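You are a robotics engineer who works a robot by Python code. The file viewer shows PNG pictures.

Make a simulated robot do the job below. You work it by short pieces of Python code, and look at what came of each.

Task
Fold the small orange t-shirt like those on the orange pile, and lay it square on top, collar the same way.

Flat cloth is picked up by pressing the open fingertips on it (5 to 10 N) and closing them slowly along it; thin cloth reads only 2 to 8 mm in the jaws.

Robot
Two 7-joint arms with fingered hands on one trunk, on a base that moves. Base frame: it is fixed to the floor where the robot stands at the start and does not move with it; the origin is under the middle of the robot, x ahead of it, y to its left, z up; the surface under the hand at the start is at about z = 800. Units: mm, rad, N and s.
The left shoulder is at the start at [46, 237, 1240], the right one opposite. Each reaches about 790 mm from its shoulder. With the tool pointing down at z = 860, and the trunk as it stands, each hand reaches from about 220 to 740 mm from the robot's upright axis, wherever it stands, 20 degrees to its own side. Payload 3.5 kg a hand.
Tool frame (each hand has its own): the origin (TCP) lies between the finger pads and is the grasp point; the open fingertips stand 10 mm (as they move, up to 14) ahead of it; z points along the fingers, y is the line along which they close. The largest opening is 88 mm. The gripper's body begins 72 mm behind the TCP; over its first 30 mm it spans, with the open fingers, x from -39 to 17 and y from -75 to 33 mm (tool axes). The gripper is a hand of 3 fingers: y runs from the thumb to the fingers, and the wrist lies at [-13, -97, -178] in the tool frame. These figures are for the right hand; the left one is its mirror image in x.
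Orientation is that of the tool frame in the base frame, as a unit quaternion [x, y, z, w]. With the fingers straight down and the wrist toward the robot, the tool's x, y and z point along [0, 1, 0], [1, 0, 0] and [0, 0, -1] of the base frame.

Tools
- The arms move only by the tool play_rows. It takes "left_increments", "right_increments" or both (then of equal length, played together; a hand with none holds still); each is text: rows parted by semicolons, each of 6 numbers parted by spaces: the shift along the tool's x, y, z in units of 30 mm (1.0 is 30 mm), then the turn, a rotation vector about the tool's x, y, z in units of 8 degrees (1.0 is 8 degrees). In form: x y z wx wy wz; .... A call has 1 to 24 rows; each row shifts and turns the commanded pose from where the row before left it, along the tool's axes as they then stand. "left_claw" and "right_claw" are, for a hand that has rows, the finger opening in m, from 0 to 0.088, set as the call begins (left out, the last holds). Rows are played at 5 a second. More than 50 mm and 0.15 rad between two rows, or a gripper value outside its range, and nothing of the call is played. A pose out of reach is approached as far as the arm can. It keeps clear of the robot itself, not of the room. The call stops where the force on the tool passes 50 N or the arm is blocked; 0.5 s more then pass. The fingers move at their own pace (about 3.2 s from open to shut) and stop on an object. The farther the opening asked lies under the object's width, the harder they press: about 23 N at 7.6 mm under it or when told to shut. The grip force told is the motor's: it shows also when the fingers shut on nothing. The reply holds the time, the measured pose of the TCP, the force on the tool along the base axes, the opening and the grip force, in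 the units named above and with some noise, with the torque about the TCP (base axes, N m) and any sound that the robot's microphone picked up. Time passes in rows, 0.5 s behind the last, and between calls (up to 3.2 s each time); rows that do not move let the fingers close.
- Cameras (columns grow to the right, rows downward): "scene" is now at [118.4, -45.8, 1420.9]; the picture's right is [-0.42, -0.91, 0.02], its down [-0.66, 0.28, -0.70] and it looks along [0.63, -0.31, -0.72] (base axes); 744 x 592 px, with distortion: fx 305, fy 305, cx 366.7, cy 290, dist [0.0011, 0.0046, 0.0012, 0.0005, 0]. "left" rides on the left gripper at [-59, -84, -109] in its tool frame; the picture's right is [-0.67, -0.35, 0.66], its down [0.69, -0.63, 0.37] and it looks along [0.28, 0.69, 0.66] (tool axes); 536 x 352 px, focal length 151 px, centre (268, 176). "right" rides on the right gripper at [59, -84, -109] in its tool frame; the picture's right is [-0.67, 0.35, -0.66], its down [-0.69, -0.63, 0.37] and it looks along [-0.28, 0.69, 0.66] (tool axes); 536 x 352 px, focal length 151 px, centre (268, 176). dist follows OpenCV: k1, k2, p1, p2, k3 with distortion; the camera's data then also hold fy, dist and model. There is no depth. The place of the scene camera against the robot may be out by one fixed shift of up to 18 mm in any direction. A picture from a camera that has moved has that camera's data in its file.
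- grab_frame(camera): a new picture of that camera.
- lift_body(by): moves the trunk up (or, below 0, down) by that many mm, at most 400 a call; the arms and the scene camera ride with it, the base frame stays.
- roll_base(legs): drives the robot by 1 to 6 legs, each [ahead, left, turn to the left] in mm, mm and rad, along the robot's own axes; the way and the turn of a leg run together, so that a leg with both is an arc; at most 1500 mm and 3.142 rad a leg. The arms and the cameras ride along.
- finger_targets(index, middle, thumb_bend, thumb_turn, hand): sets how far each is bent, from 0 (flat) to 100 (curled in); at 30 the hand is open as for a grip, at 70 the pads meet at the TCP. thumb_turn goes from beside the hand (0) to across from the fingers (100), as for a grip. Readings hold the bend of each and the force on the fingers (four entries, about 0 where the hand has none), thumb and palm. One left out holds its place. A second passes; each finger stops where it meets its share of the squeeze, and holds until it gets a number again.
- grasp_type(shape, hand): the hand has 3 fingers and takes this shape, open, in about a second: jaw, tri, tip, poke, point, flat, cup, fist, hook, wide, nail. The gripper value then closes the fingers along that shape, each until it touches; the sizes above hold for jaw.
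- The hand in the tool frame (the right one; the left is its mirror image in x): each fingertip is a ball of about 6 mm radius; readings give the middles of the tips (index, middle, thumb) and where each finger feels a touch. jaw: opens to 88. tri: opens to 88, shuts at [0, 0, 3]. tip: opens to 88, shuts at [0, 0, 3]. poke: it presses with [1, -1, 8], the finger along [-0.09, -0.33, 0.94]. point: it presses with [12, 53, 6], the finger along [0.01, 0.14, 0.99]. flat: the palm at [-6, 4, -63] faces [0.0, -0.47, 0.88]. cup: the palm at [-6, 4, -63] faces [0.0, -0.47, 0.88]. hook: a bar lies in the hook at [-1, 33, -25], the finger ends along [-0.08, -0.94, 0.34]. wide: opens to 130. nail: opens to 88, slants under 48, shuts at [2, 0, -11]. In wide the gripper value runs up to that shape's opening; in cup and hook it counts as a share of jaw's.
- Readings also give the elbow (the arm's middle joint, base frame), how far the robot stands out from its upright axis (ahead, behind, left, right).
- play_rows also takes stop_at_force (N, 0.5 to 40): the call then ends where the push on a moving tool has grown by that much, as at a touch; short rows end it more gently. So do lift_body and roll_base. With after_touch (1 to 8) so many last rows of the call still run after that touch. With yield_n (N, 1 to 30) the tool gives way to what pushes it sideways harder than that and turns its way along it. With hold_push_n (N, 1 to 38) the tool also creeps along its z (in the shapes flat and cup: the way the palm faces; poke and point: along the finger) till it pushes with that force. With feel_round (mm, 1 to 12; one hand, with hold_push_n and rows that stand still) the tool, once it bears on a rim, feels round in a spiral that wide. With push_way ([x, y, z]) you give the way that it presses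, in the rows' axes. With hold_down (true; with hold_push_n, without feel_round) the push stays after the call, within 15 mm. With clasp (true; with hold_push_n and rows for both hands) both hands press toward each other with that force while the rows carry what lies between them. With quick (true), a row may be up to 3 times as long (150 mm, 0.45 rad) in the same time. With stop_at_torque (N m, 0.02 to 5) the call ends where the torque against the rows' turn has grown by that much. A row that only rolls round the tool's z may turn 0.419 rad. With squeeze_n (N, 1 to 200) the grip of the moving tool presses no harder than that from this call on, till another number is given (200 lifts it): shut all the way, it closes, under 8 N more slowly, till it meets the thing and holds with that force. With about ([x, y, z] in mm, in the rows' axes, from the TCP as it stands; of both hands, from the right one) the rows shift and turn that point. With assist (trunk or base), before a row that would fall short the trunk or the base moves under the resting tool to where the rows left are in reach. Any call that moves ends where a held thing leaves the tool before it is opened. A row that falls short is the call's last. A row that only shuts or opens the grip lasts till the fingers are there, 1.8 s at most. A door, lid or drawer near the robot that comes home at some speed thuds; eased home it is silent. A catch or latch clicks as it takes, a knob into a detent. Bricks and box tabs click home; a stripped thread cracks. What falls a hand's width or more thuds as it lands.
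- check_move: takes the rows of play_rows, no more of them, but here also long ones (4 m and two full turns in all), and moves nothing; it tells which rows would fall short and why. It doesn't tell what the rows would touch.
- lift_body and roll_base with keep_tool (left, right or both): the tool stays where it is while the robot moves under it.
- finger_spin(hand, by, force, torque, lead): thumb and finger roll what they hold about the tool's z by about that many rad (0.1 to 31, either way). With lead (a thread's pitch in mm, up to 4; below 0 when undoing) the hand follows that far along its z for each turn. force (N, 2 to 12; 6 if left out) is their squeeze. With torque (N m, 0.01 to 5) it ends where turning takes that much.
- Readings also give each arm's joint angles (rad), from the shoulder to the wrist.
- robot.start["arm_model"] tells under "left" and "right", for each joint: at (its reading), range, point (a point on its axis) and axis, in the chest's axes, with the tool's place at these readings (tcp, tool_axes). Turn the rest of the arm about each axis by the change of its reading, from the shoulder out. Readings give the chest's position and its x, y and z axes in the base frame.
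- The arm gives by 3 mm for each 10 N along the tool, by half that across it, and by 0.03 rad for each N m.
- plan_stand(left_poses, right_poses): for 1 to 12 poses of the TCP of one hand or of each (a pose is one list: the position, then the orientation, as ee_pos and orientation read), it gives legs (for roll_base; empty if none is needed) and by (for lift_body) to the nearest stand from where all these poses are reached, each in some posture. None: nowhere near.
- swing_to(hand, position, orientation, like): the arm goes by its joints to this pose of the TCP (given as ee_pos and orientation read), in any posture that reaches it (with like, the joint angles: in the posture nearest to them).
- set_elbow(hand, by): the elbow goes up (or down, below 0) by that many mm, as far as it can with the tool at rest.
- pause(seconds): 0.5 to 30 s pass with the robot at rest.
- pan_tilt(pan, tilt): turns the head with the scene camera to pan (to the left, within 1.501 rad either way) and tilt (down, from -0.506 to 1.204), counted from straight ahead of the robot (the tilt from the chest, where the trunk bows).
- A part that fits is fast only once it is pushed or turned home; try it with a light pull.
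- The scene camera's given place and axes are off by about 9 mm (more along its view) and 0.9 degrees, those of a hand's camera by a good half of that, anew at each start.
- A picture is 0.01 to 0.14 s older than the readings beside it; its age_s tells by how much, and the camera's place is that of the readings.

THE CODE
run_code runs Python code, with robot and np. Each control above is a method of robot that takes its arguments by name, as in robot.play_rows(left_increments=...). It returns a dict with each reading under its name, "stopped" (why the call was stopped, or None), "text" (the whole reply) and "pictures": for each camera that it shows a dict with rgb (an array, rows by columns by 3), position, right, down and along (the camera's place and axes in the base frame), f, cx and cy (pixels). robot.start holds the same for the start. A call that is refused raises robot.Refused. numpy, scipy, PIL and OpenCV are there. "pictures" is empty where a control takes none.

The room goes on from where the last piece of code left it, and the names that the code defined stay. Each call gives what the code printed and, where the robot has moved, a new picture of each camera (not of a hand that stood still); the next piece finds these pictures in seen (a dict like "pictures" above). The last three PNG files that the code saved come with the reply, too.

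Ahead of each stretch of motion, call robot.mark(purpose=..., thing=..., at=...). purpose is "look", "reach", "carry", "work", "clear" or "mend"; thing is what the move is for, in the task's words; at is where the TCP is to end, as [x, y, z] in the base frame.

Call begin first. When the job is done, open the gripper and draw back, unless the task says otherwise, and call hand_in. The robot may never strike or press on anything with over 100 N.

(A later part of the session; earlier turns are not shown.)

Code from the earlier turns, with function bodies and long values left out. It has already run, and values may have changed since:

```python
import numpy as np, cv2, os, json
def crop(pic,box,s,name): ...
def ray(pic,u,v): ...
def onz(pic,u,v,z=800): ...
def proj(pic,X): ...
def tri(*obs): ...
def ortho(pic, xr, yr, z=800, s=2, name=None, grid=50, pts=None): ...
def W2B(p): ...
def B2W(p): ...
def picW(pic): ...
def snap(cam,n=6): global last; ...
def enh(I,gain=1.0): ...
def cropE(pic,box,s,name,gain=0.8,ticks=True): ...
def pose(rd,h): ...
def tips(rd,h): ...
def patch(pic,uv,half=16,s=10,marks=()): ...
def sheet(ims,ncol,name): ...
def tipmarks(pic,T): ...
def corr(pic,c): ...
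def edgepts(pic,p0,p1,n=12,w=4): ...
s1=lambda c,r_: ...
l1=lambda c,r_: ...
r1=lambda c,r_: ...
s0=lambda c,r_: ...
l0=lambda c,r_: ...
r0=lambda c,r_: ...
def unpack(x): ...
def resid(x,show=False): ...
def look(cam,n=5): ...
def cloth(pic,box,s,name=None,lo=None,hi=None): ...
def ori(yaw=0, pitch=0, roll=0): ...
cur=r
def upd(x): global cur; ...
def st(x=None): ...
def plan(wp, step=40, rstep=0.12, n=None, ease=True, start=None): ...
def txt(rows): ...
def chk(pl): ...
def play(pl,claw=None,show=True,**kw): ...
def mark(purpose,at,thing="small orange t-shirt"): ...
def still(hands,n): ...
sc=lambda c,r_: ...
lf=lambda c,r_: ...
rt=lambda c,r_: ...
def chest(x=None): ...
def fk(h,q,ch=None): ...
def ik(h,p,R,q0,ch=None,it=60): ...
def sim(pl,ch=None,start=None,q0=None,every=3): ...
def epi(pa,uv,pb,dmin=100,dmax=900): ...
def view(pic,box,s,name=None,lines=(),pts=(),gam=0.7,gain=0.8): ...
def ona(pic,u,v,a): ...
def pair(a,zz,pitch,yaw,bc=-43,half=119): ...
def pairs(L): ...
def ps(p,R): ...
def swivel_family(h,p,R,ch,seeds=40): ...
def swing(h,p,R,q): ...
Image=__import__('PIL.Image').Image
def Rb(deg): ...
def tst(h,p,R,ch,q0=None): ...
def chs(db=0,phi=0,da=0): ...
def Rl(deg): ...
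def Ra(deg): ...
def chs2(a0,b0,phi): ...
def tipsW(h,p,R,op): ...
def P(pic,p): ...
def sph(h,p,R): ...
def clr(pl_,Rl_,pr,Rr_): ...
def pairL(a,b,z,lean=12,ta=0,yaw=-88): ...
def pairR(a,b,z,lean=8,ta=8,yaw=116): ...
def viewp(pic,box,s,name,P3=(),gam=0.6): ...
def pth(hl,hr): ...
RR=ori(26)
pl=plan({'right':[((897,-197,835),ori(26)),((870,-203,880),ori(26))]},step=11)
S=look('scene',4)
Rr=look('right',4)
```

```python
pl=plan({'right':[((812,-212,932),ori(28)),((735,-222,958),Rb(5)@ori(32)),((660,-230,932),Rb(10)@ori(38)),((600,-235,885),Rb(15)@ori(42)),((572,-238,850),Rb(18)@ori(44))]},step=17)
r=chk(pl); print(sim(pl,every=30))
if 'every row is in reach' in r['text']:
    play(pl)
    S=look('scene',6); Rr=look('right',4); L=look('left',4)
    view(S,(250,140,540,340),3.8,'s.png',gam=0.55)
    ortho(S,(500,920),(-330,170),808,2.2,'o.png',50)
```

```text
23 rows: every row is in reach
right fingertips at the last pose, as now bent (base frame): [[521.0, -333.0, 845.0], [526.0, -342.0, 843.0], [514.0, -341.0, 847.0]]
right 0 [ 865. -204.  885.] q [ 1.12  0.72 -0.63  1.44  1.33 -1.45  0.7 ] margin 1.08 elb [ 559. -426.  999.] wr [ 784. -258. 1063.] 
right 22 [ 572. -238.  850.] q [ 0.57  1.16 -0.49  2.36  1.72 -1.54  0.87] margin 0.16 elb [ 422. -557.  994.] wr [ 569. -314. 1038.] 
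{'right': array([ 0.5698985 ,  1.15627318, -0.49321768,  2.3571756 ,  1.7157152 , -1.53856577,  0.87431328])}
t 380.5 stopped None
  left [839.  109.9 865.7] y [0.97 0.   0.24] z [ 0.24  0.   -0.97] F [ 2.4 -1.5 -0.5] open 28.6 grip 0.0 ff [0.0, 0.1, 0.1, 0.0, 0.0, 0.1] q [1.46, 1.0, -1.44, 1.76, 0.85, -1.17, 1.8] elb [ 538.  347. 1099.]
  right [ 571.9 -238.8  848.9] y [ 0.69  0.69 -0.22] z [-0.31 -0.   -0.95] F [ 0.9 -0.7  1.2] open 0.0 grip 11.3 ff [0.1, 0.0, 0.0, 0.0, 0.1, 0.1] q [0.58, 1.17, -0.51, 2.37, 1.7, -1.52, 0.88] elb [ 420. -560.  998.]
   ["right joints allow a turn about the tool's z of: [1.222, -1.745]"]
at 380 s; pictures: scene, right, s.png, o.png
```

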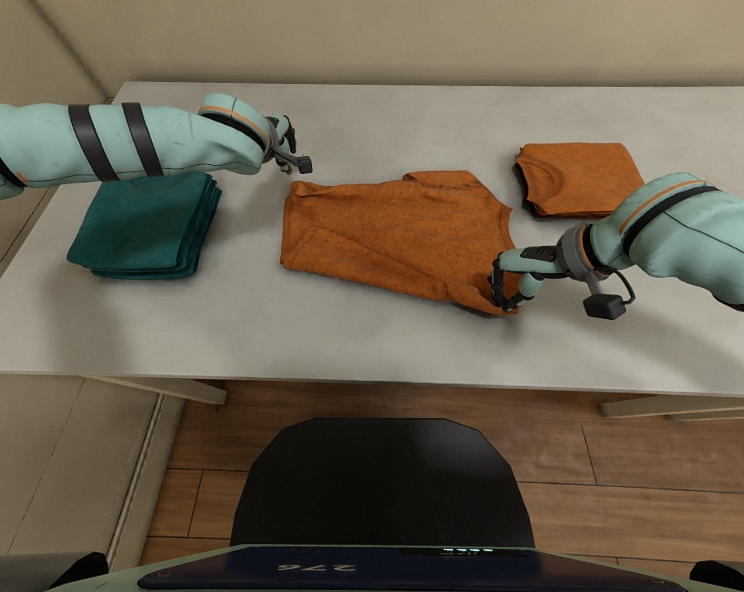

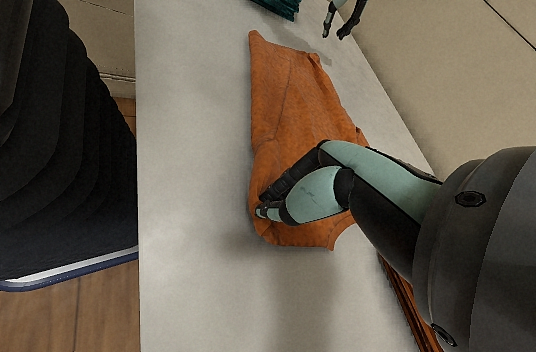

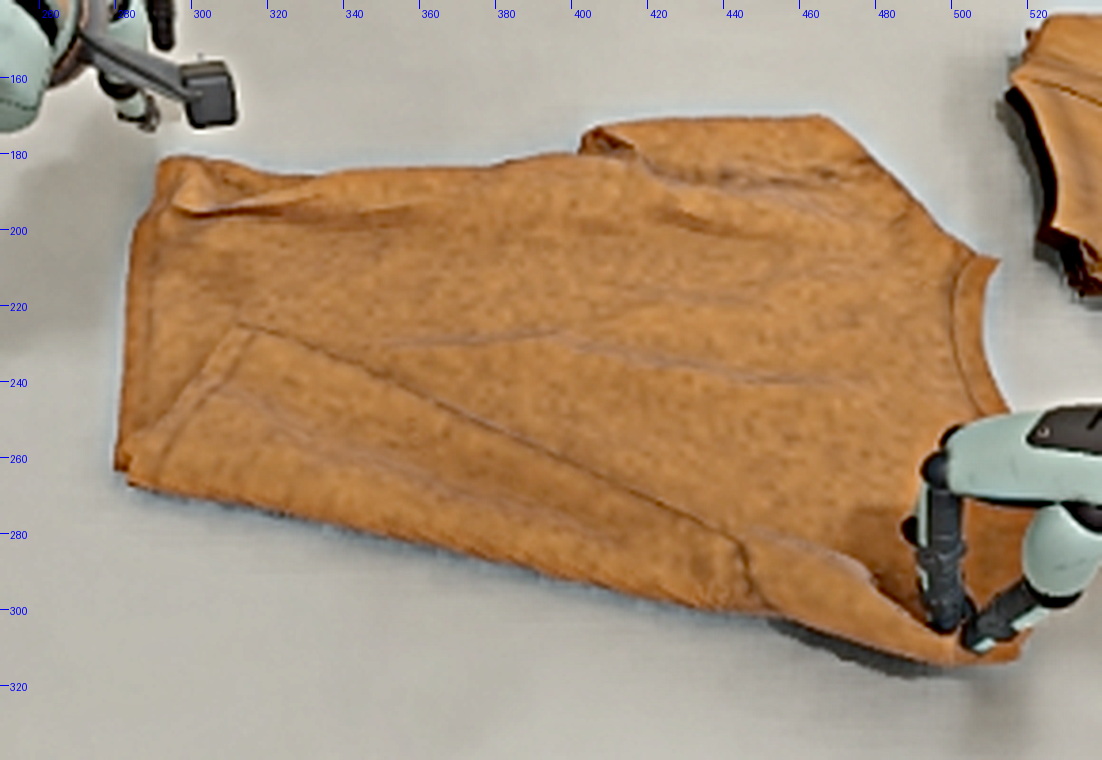

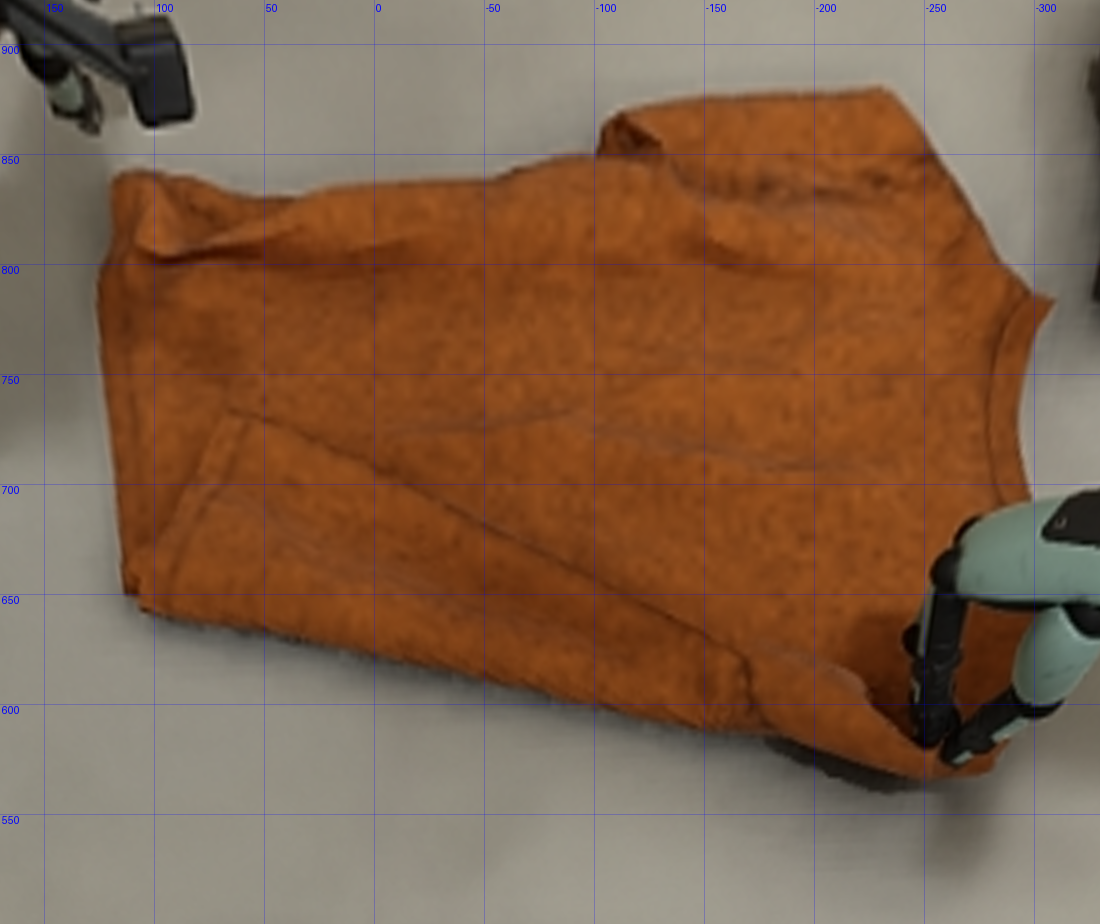

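```python
pl=plan({'right':[((600,-236,878),Rb(18)@ori(40)),((640,-232,892),Rb(20)@ori(36)),((680,-228,872),Rb(24)@ori(30)),((703,-225,842),Rb(26)@ori(26))],
         'left':[((810,100,870),Rb(-10)@ori(-10)),((775,80,868),Rb(-6)@ori(-22)),((745,62,860),Rb(-2)@ori(-34)),((730,54,848),ori(-40))]},step=12)
r=chk(pl)
if 'every row is in reach' in r['text']:
    play(pl,claw={'left':14})
    S=look('scene',6); Rr=look('right',4); L=look('left',6)
    ortho(S,(560,920),(-330,170),808,2.2,'o.png',50)
    ortho(L,(580,800),(-60,160),805,4.2,'l.png',20)
    view(Rr,(120,20,340,290),3.6,'r.png',gam=0.55)
```

```text
15 rows: every row is in reach
left fingertips at the last pose, as now bent (base frame): [[737.0, -94.0, 845.0], [748.0, -85.0, 845.0], [714.0, -60.0, 845.0]]
right fingertips at the last pose, as now bent (base frame): [[653.0, -343.0, 838.0], [655.0, -354.0, 836.0], [644.0, -349.0, 841.0]]
t 384.0 stopped None
  left [730.1  54.2 847.7] y [ 0.76 -0.65  0.  ] z [ 0. -0. -1.] F [ 1.1 -0.7  0.1] open 13.3 grip 0.0 ff [0.0, 0.1, 0.1, 0.1, 0.0, 0.0] q [1.56, 1.09, -1.58, 1.94, 1.25, -0.77, 0.95] elb [ 529.  360. 1131.]
  right [ 703.1 -225.2  841.9] y [ 0.81  0.44 -0.4 ] z [-0.44 -0.   -0.9 ] F [ 0.7 -0.1  1.3] open 0.0 grip 11.9 ff [0.0, 0.0, 0.1, 0.1, 0.0, 0.1] q [0.98, 0.94, -0.73, 1.81, 1.8, -1.74, 1.08] elb [ 515. -491. 1003.]
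   ["left joints allow a turn about the tool's z of: [0.175, -1.571]", "right joints allow a turn about the tool's z of: [2.094, -1.571]"]
at 384 s; pictures: scene, right, left, o.png, l.png, r.png
```

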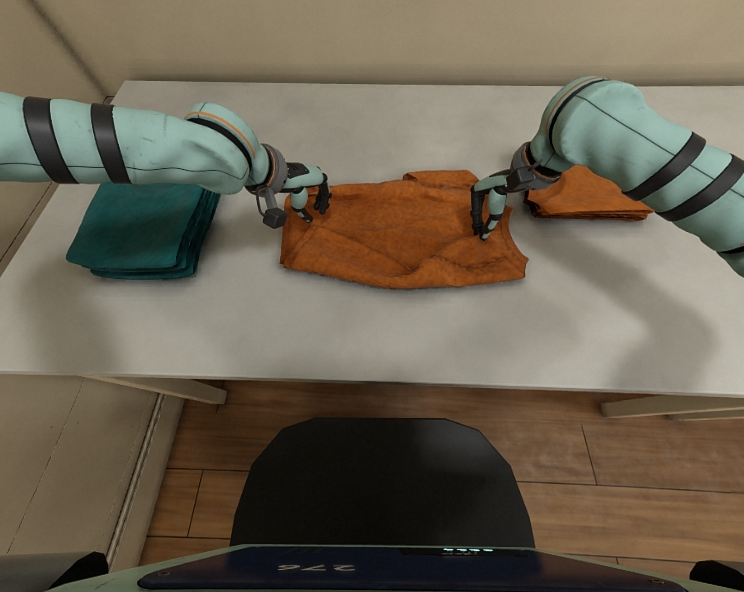

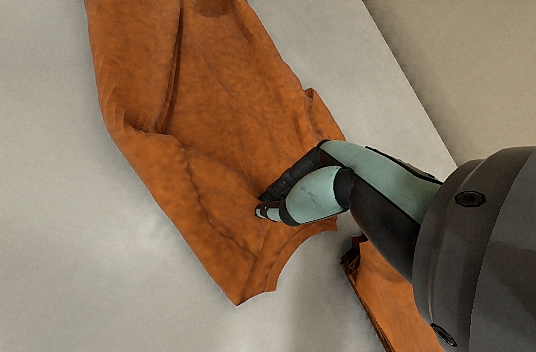

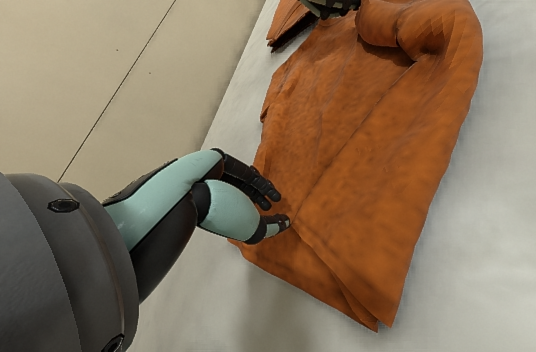

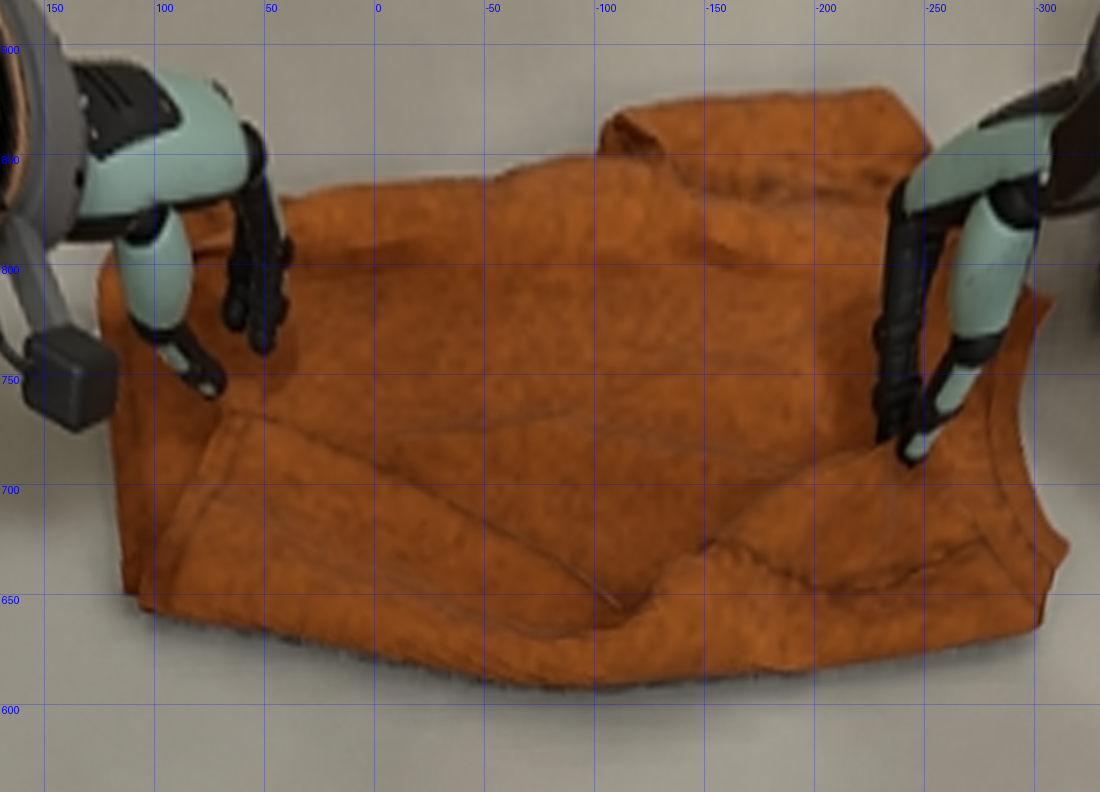

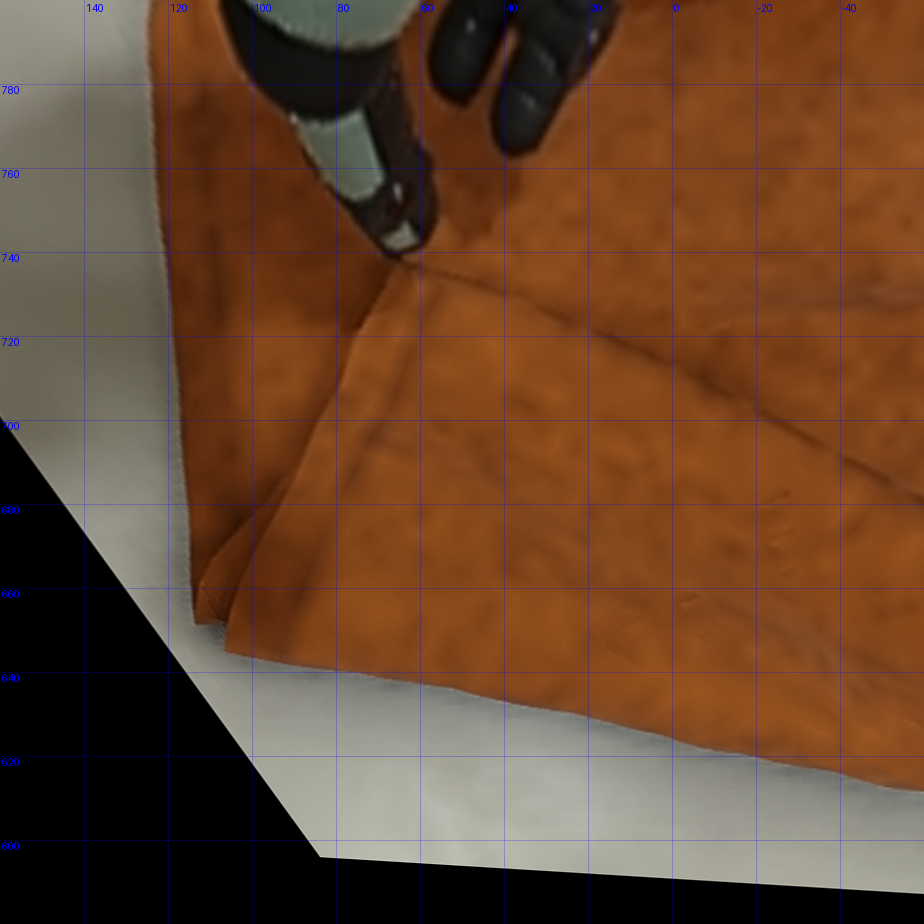

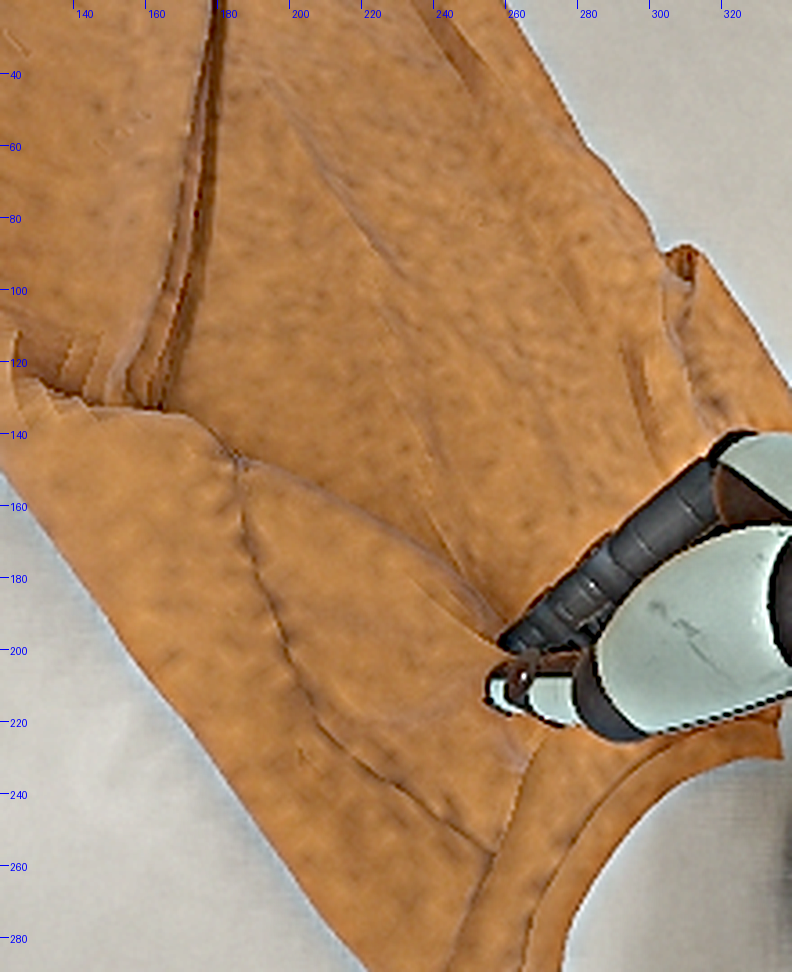

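```python
RL=ori(-40)
pl=plan({'left':[((731,51,828),RL),((731,51,818),RL)]},step=8)
play(pl,show=False)
play(still(['left'],7),hold_push_n=4)
print(np.round(tips(cur,'left'),0))
p,_=pose(cur,'left')
d=-RL[:,1]
pl=plan({'left':[(p+20*d,None)]},n=7,ease=False)
play(pl,claw={'left':54},hold_push_n=4)
print(np.round(tips(cur,'left'),0))
S=look('scene',4); L=look('left',4)
ortho(S,(560,920),(-330,170),808,2.2,'o.png',50)
view(L,(200,0,500,352),2.8,'l.png',gam=0.55)
```

```text
t 386.8 stopped None
  left [731.1  50.7 813.1] y [ 0.77 -0.64  0.  ] z [ 0.  0. -1.] F [ 0.6 -0.6  2.1] open 13.9 grip 0.0 ff [0.0, 0.0, 0.0, 0.0, 0.1, 0.0] q [1.48, 1.03, -1.58, 1.89, 1.14, -0.76, 0.99] elb [ 534.  354. 1105.]
  right [ 702.9 -225.1  841.6] y [ 0.81  0.44 -0.4 ] z [-0.44 -0.   -0.9 ] F [ 1.2 -0.7  1.2] open 0.0 grip 11.8 ff [0.0, 0.0, 0.0, 0.0, 0.0, 0.1] q [0.98, 0.94, -0.73, 1.81, 1.8, -1.73, 1.08] elb [ 515. -491. 1003.]
   ["left joints allow a turn about the tool's z of: [0.175, -1.571]"]
[[737.  39. 809.]
 [747.  51. 811.]
 [721.  60. 810.]]
t 388.7 stopped None
  left [715.3  63.6 811.8] y [ 0.77 -0.64  0.  ] z [ 0. -0. -1.] F [ 0.7 -1.2  3.7] open 26.2 grip 1.2 ff [0.0, 0.1, 0.1, 0.1, 0.1, 0.1] q [1.45, 1.09, -1.57, 1.96, 1.1, -0.76, 1.01] elb [ 522.  369. 1106.]
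  right [ 702.9 -225.2  841.6] y [ 0.81  0.44 -0.4 ] z [-0.44 -0.   -0.9 ] F [ 1.7 -0.3  1.5] open 0.0 grip 12.3 ff [0.0, 0.0, 0.0, 0.0, 0.0, 0.1] q [0.98, 0.94, -0.73, 1.81, 1.8, -1.73, 1.08] elb [ 515. -491. 1003.]
   ["left joints allow a turn about the tool's z of: [0.175, -1.396]"]
[[726.  48. 809.]
 [733.  60. 808.]
 [702.  75. 811.]]
at 389 s; pictures: scene, left, o.png, l.png
```

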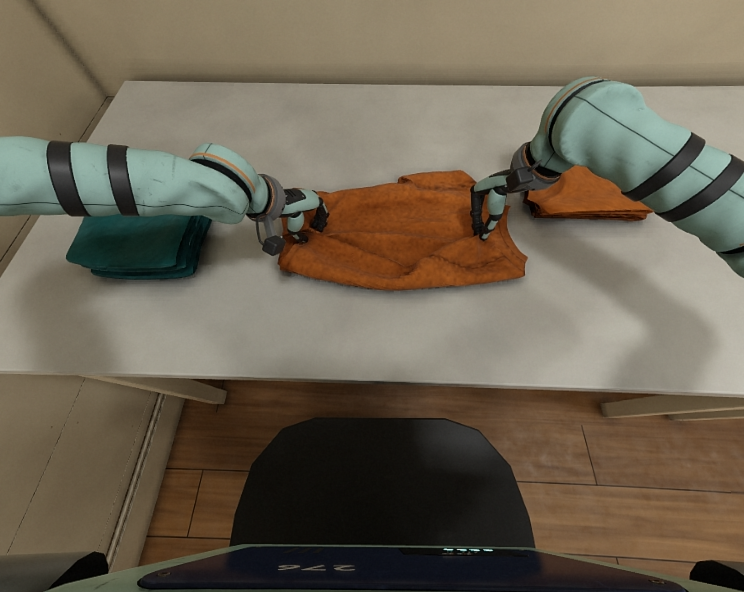

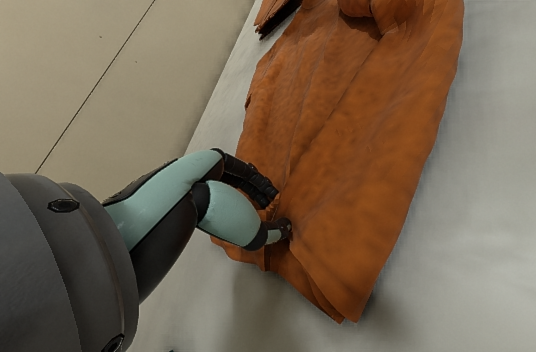

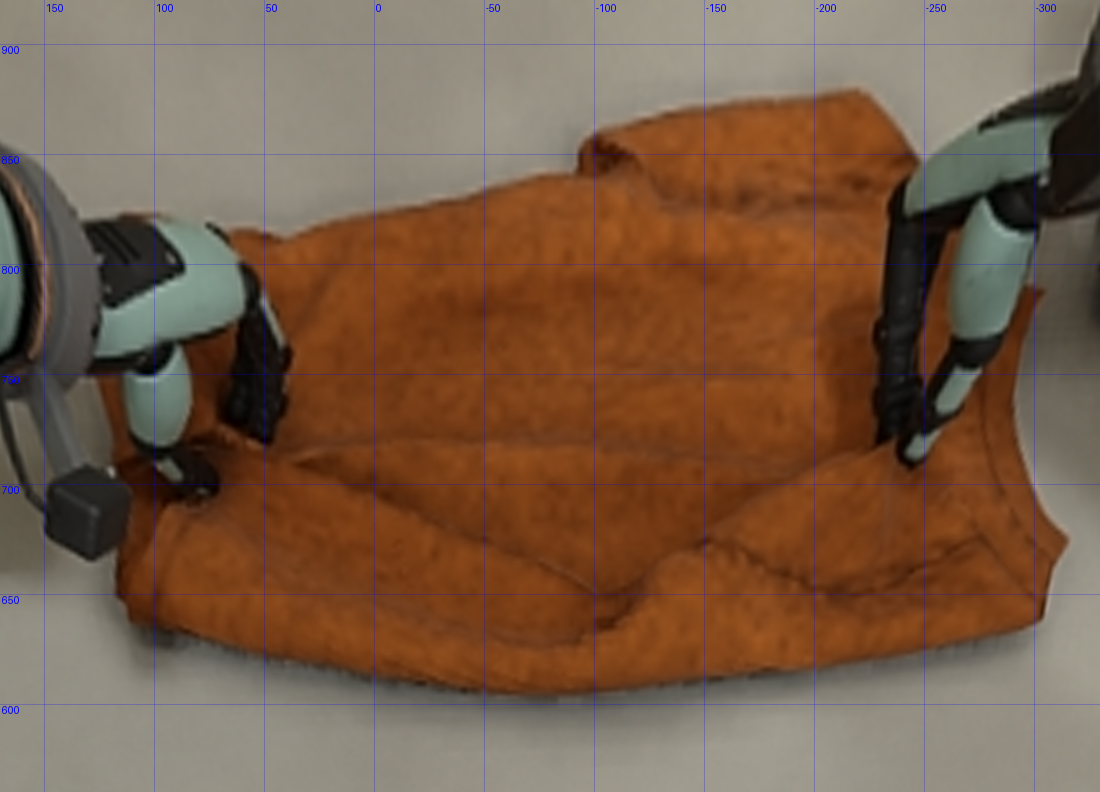

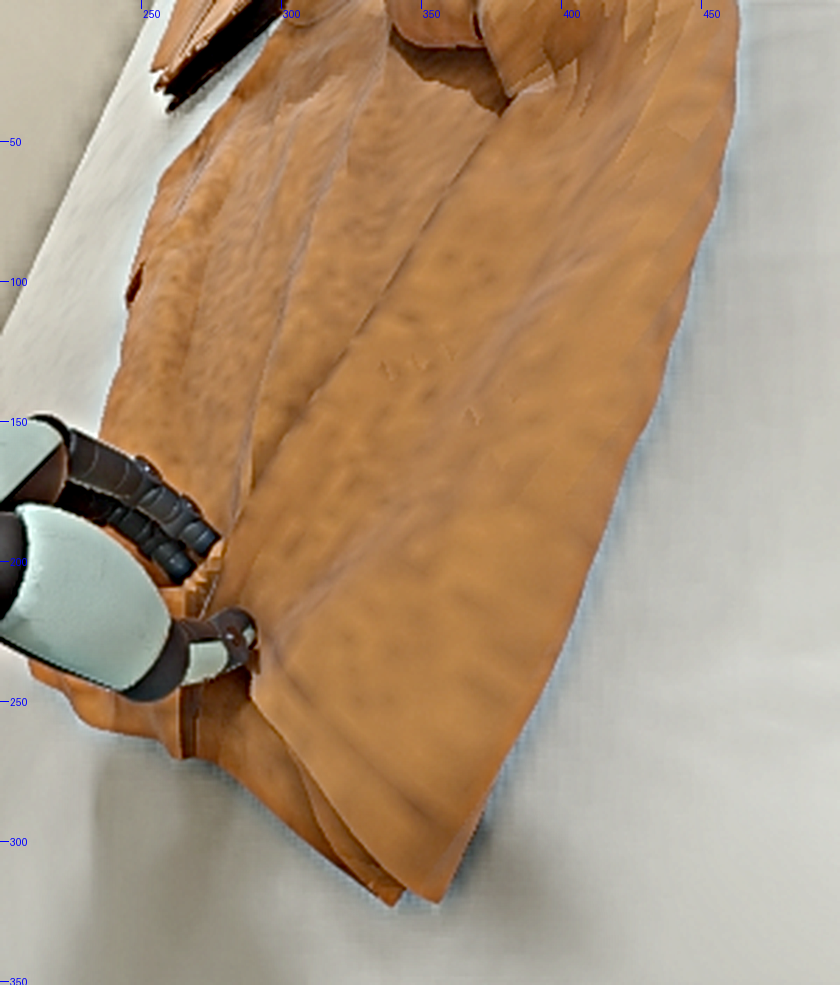

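```python
st()
print(tips(cur,'left').round(), tips(cur,'right').round())
S=look('scene',6); L=look('left',4); Rr=look('right',4)
ortho(S,(480,1000),(-600,300),805,1.6,'o1.png')
view(S,(0,0,744,592),1.6,'s1.png')
im=Image.new('RGB',(1072,1408)); im.paste(view(L,(0,0,536,352),2),(0,0)); im.paste(view(Rr,(0,0,536,352),2),(0,704)); im.save('h1.png')
```

```text
t 388.7 stopped None
  left [715.3  63.6 811.8] y [ 0.77 -0.64  0.  ] z [ 0. -0. -1.] F [ 0.7 -1.2  3.7] open 26.2 grip 1.2 ff [0.0, 0.1, 0.1, 0.1, 0.1, 0.1] q [1.45, 1.09, -1.57, 1.96, 1.1, -0.76, 1.01] elb [ 522.  369. 1106.]
  right [ 702.9 -225.2  841.6] y [ 0.81  0.44 -0.4 ] z [-0.44 -0.   -0.9 ] F [ 1.7 -0.3  1.5] open 0.0 grip 12.3 ff [0.0, 0.0, 0.0, 0.0, 0.0, 0.1] q [0.98, 0.94, -0.73, 1.81, 1.8, -1.73, 1.08] elb [ 515. -491. 1003.]
   ["left joints allow a turn about the tool's z of: [0.175, -1.396]"]
[[726.  48. 809.]
 [733.  60. 808.]
 [702.  75. 811.]] [[ 703. -222.  838.]
 [ 707. -233.  836.]
 [ 695. -230.  842.]]
at 389 s; pictures: o1.png, s1.png, h1.png
```

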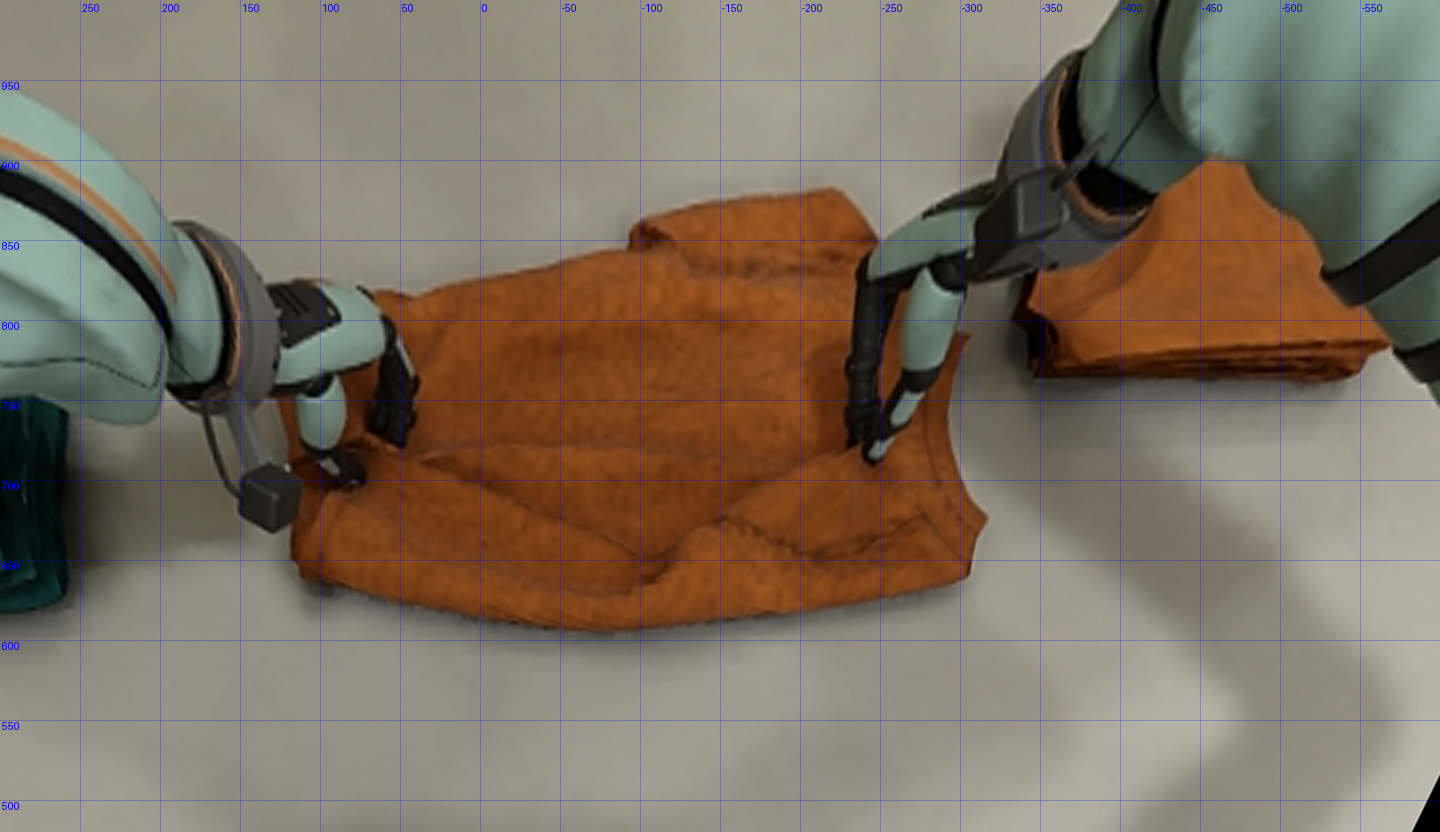

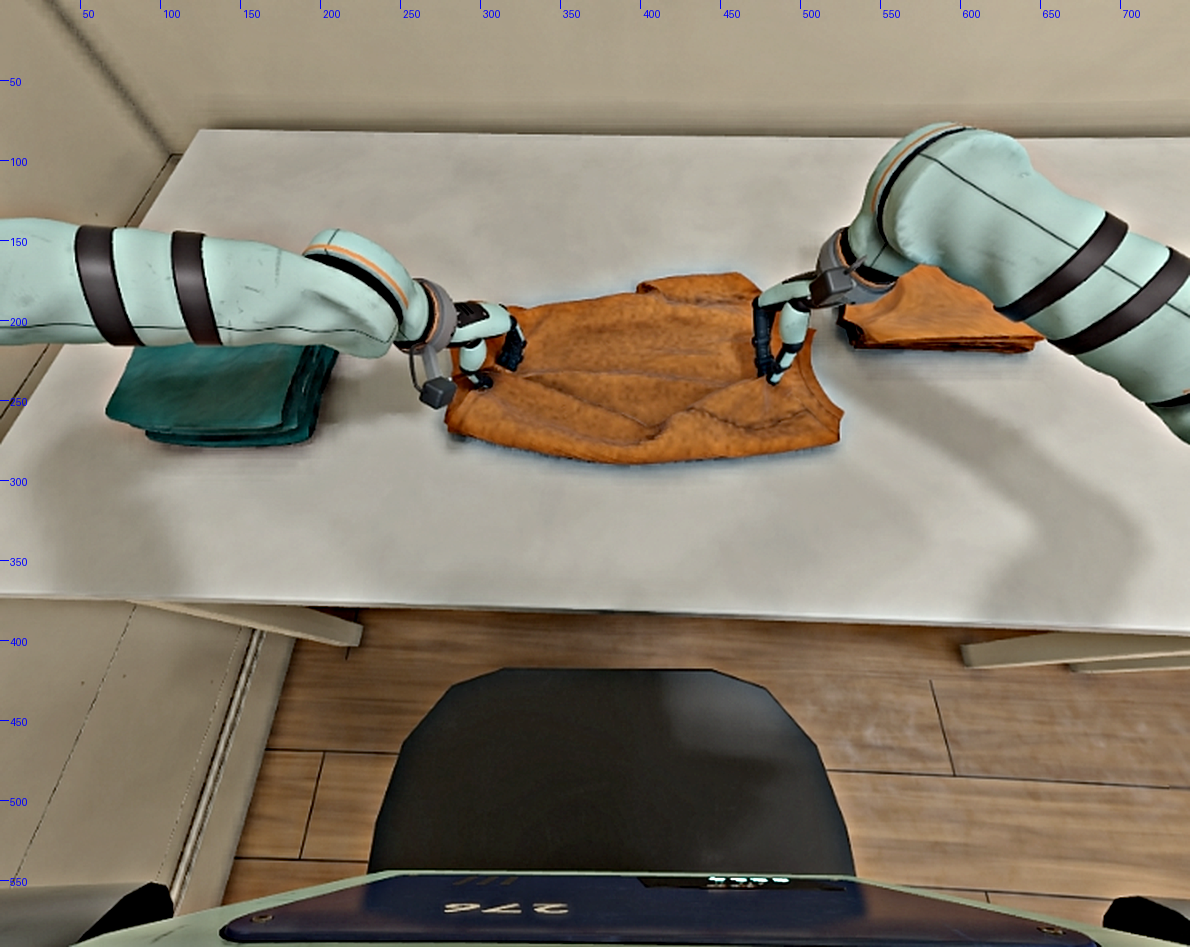

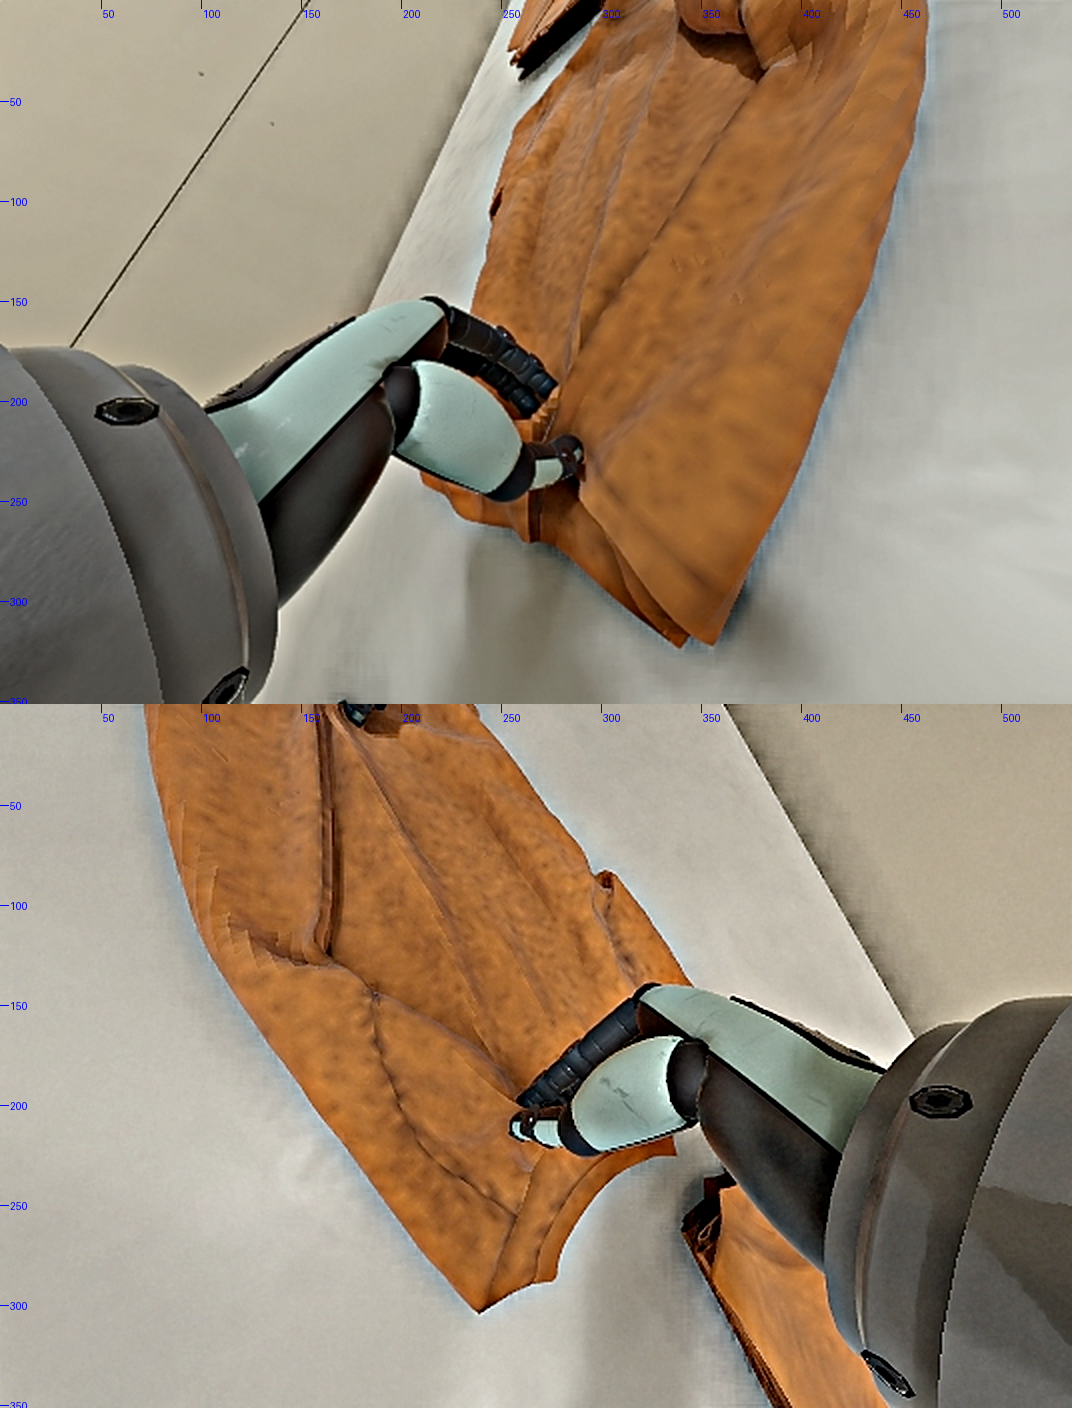

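```python
ortho(L,(580,880),(-150,180),808,3.5,'o1.png',grid=25)
view(L,(190,140,400,340),5,'s1.png')
view(S,(265,160,540,300),5,'s2.png')
```

```text
at 389 s; pictures: o1.png, s1.png, s2.png
```

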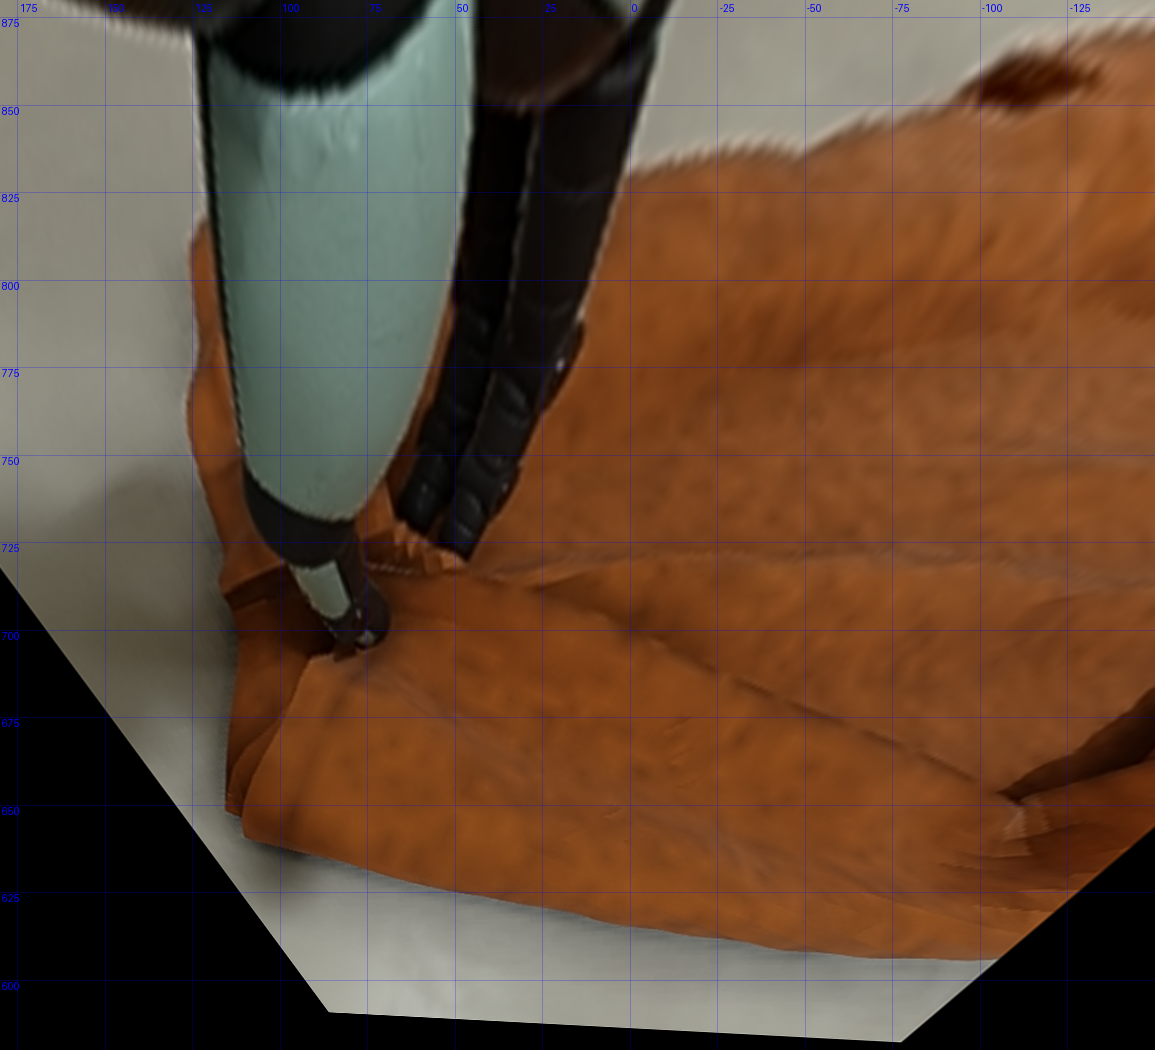

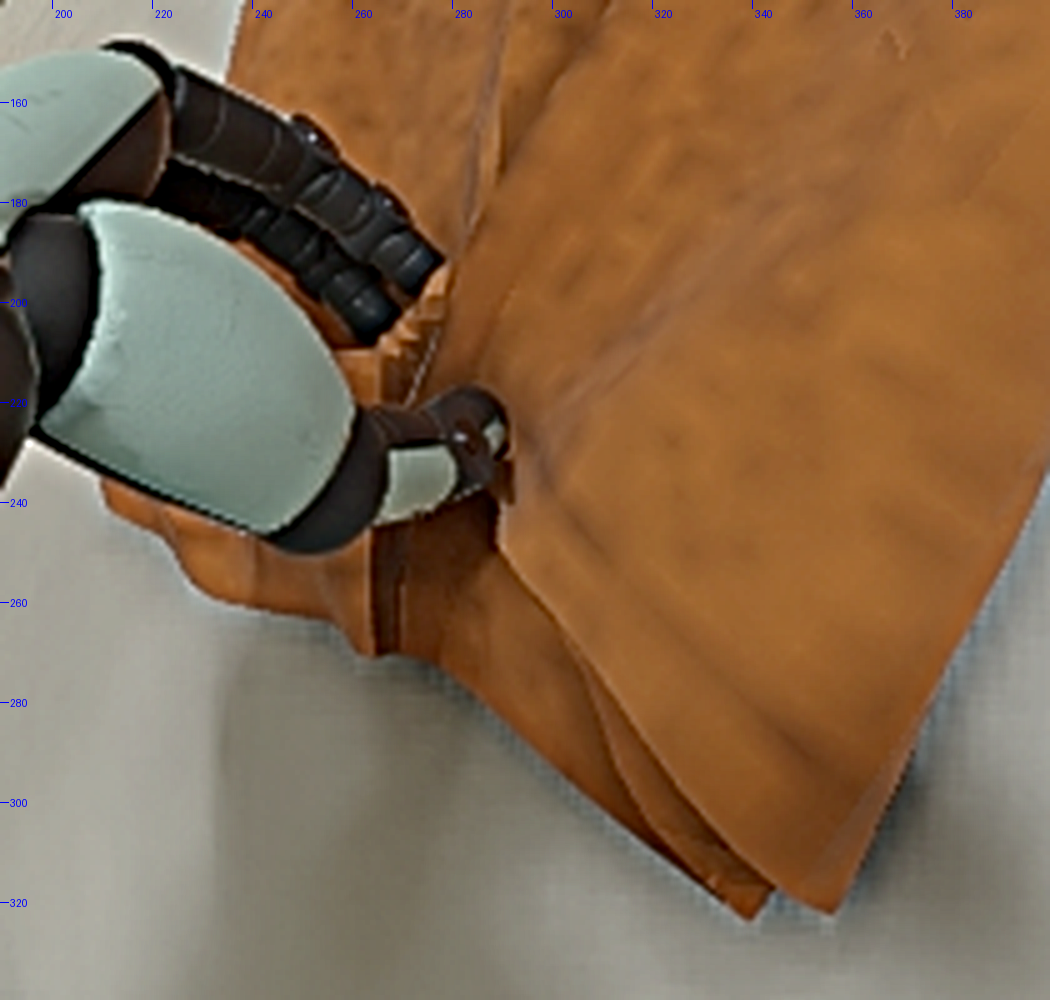

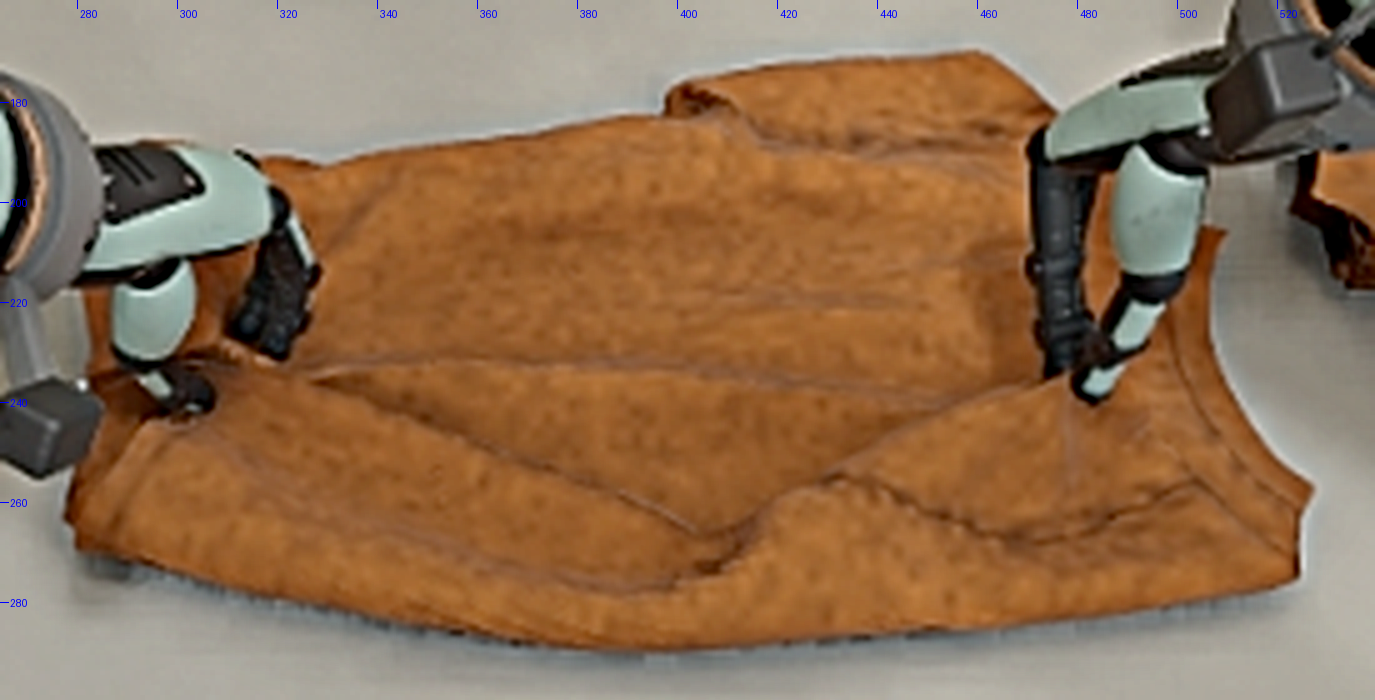

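```python
pL,RL=pose(cur,'left')
th=np.array(cur['left_fingertips'])[2]; print(th, cur['left_fingertips'])
def tcp_for(tip,R,t=th): return np.array(tip,float)-R@t
R1=ori(-40,14)
w=[(tcp_for((701,76,812),R1),R1),(tcp_for((686,108,812),R1),R1)]
pl=plan({'left':w},step=10,rstep=0.08)
chk(pl); sim(pl,every=2)
```

```text
[  0.3 -18.1   1.1] [[-5.2, 17.7, 2.7], [8.8, 15.4, 3.4], [0.3, -18.1, 1.1]]
8 rows: every row is in reach
left fingertips at the last pose, as now bent (base frame): [[712.0, -44.0, 818.0], [722.0, -35.0, 818.0], [695.0, -16.0, 811.0]]
left 0 [715.  64. 813.] q [ 1.42  1.1  -1.55  1.97  1.03 -0.73  1.03] margin 0.54 elb [ 520.  373. 1100.] wr [644. 140. 987.] 
left 2 [715.  64. 817.] q [ 1.27  1.15 -1.44  2.03  0.76 -0.66  1.13] margin 0.48 elb [ 498.  393. 1078.] wr [624. 157. 973.] 
left 4 [711.  70. 817.] q [ 1.2   1.17 -1.39  2.06  0.65 -0.62  1.16] margin 0.46 elb [ 484.  402. 1069.] wr [614. 168. 967.] 
left 6 [702.  90. 817.] q [ 1.17  1.24 -1.39  2.09  0.63 -0.57  1.14] margin 0.42 elb [ 469.  416. 1077.] wr [605. 188. 967.] 
left 7 [699.  97. 817.] q [ 1.16  1.27 -1.39  2.1   0.62 -0.55  1.13] margin 0.41 elb [ 464.  420. 1079.] wr [602. 194. 967.]
at 389 s; pictures: scene
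```

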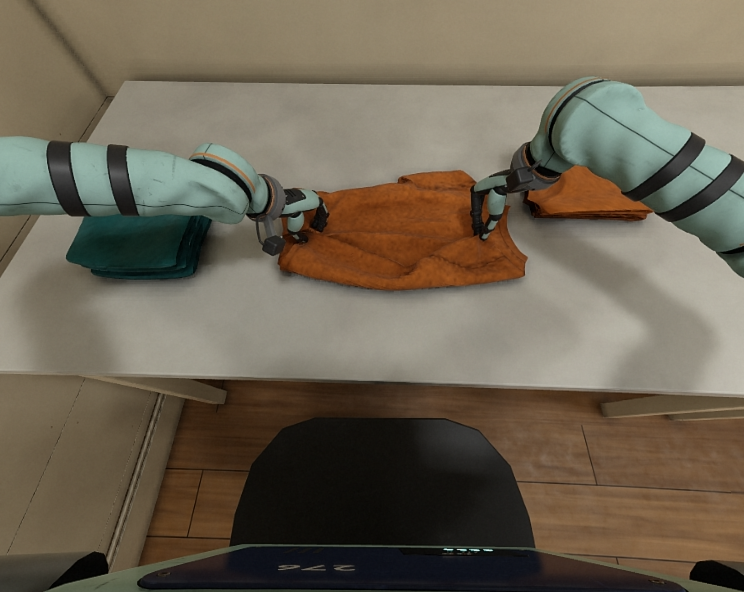

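```python
mark('mend',w[-1][0])
play(pl,claw={'left':27})
print(tips(cur,'left').round())
S=look('scene',5); L=look('left',3)
ortho(S,(560,920),(-350,200),805,2.5,'o1.png')
view(L,(150,0,500,352),3,'s1.png')
```

```text
t 390.7 stopped None
  left [698.8  97.  817.5] y [ 0.74 -0.63  0.23] z [ 0.18 -0.15 -0.97] F [ 2.3 -3.6  3.3] open 27.2 grip 0.0 ff [0.1, 0.0, 0.0, 0.1, 0.1, 0.0] q [1.16, 1.27, -1.39, 2.11, 0.65, -0.56, 1.11] elb [ 461.  419. 1081.]
  right [ 702.8 -225.   841.7] y [ 0.81  0.44 -0.4 ] z [-0.44 -0.   -0.9 ] F [ 1.7 -0.2  1.6] open 0.0 grip 12.1 ff [0.0, 0.0, 0.0, 0.0, 0.0, 0.0] q [0.98, 0.94, -0.73, 1.81, 1.8, -1.73, 1.08] elb [ 515. -491. 1003.]
   ["left joints allow a turn about the tool's z of: [5.061, -1.571]"]
[[710.  81. 818.]
 [719.  92. 818.]
 [684. 109. 811.]]
at 391 s; pictures: scene, left, o1.png, s1.png
```

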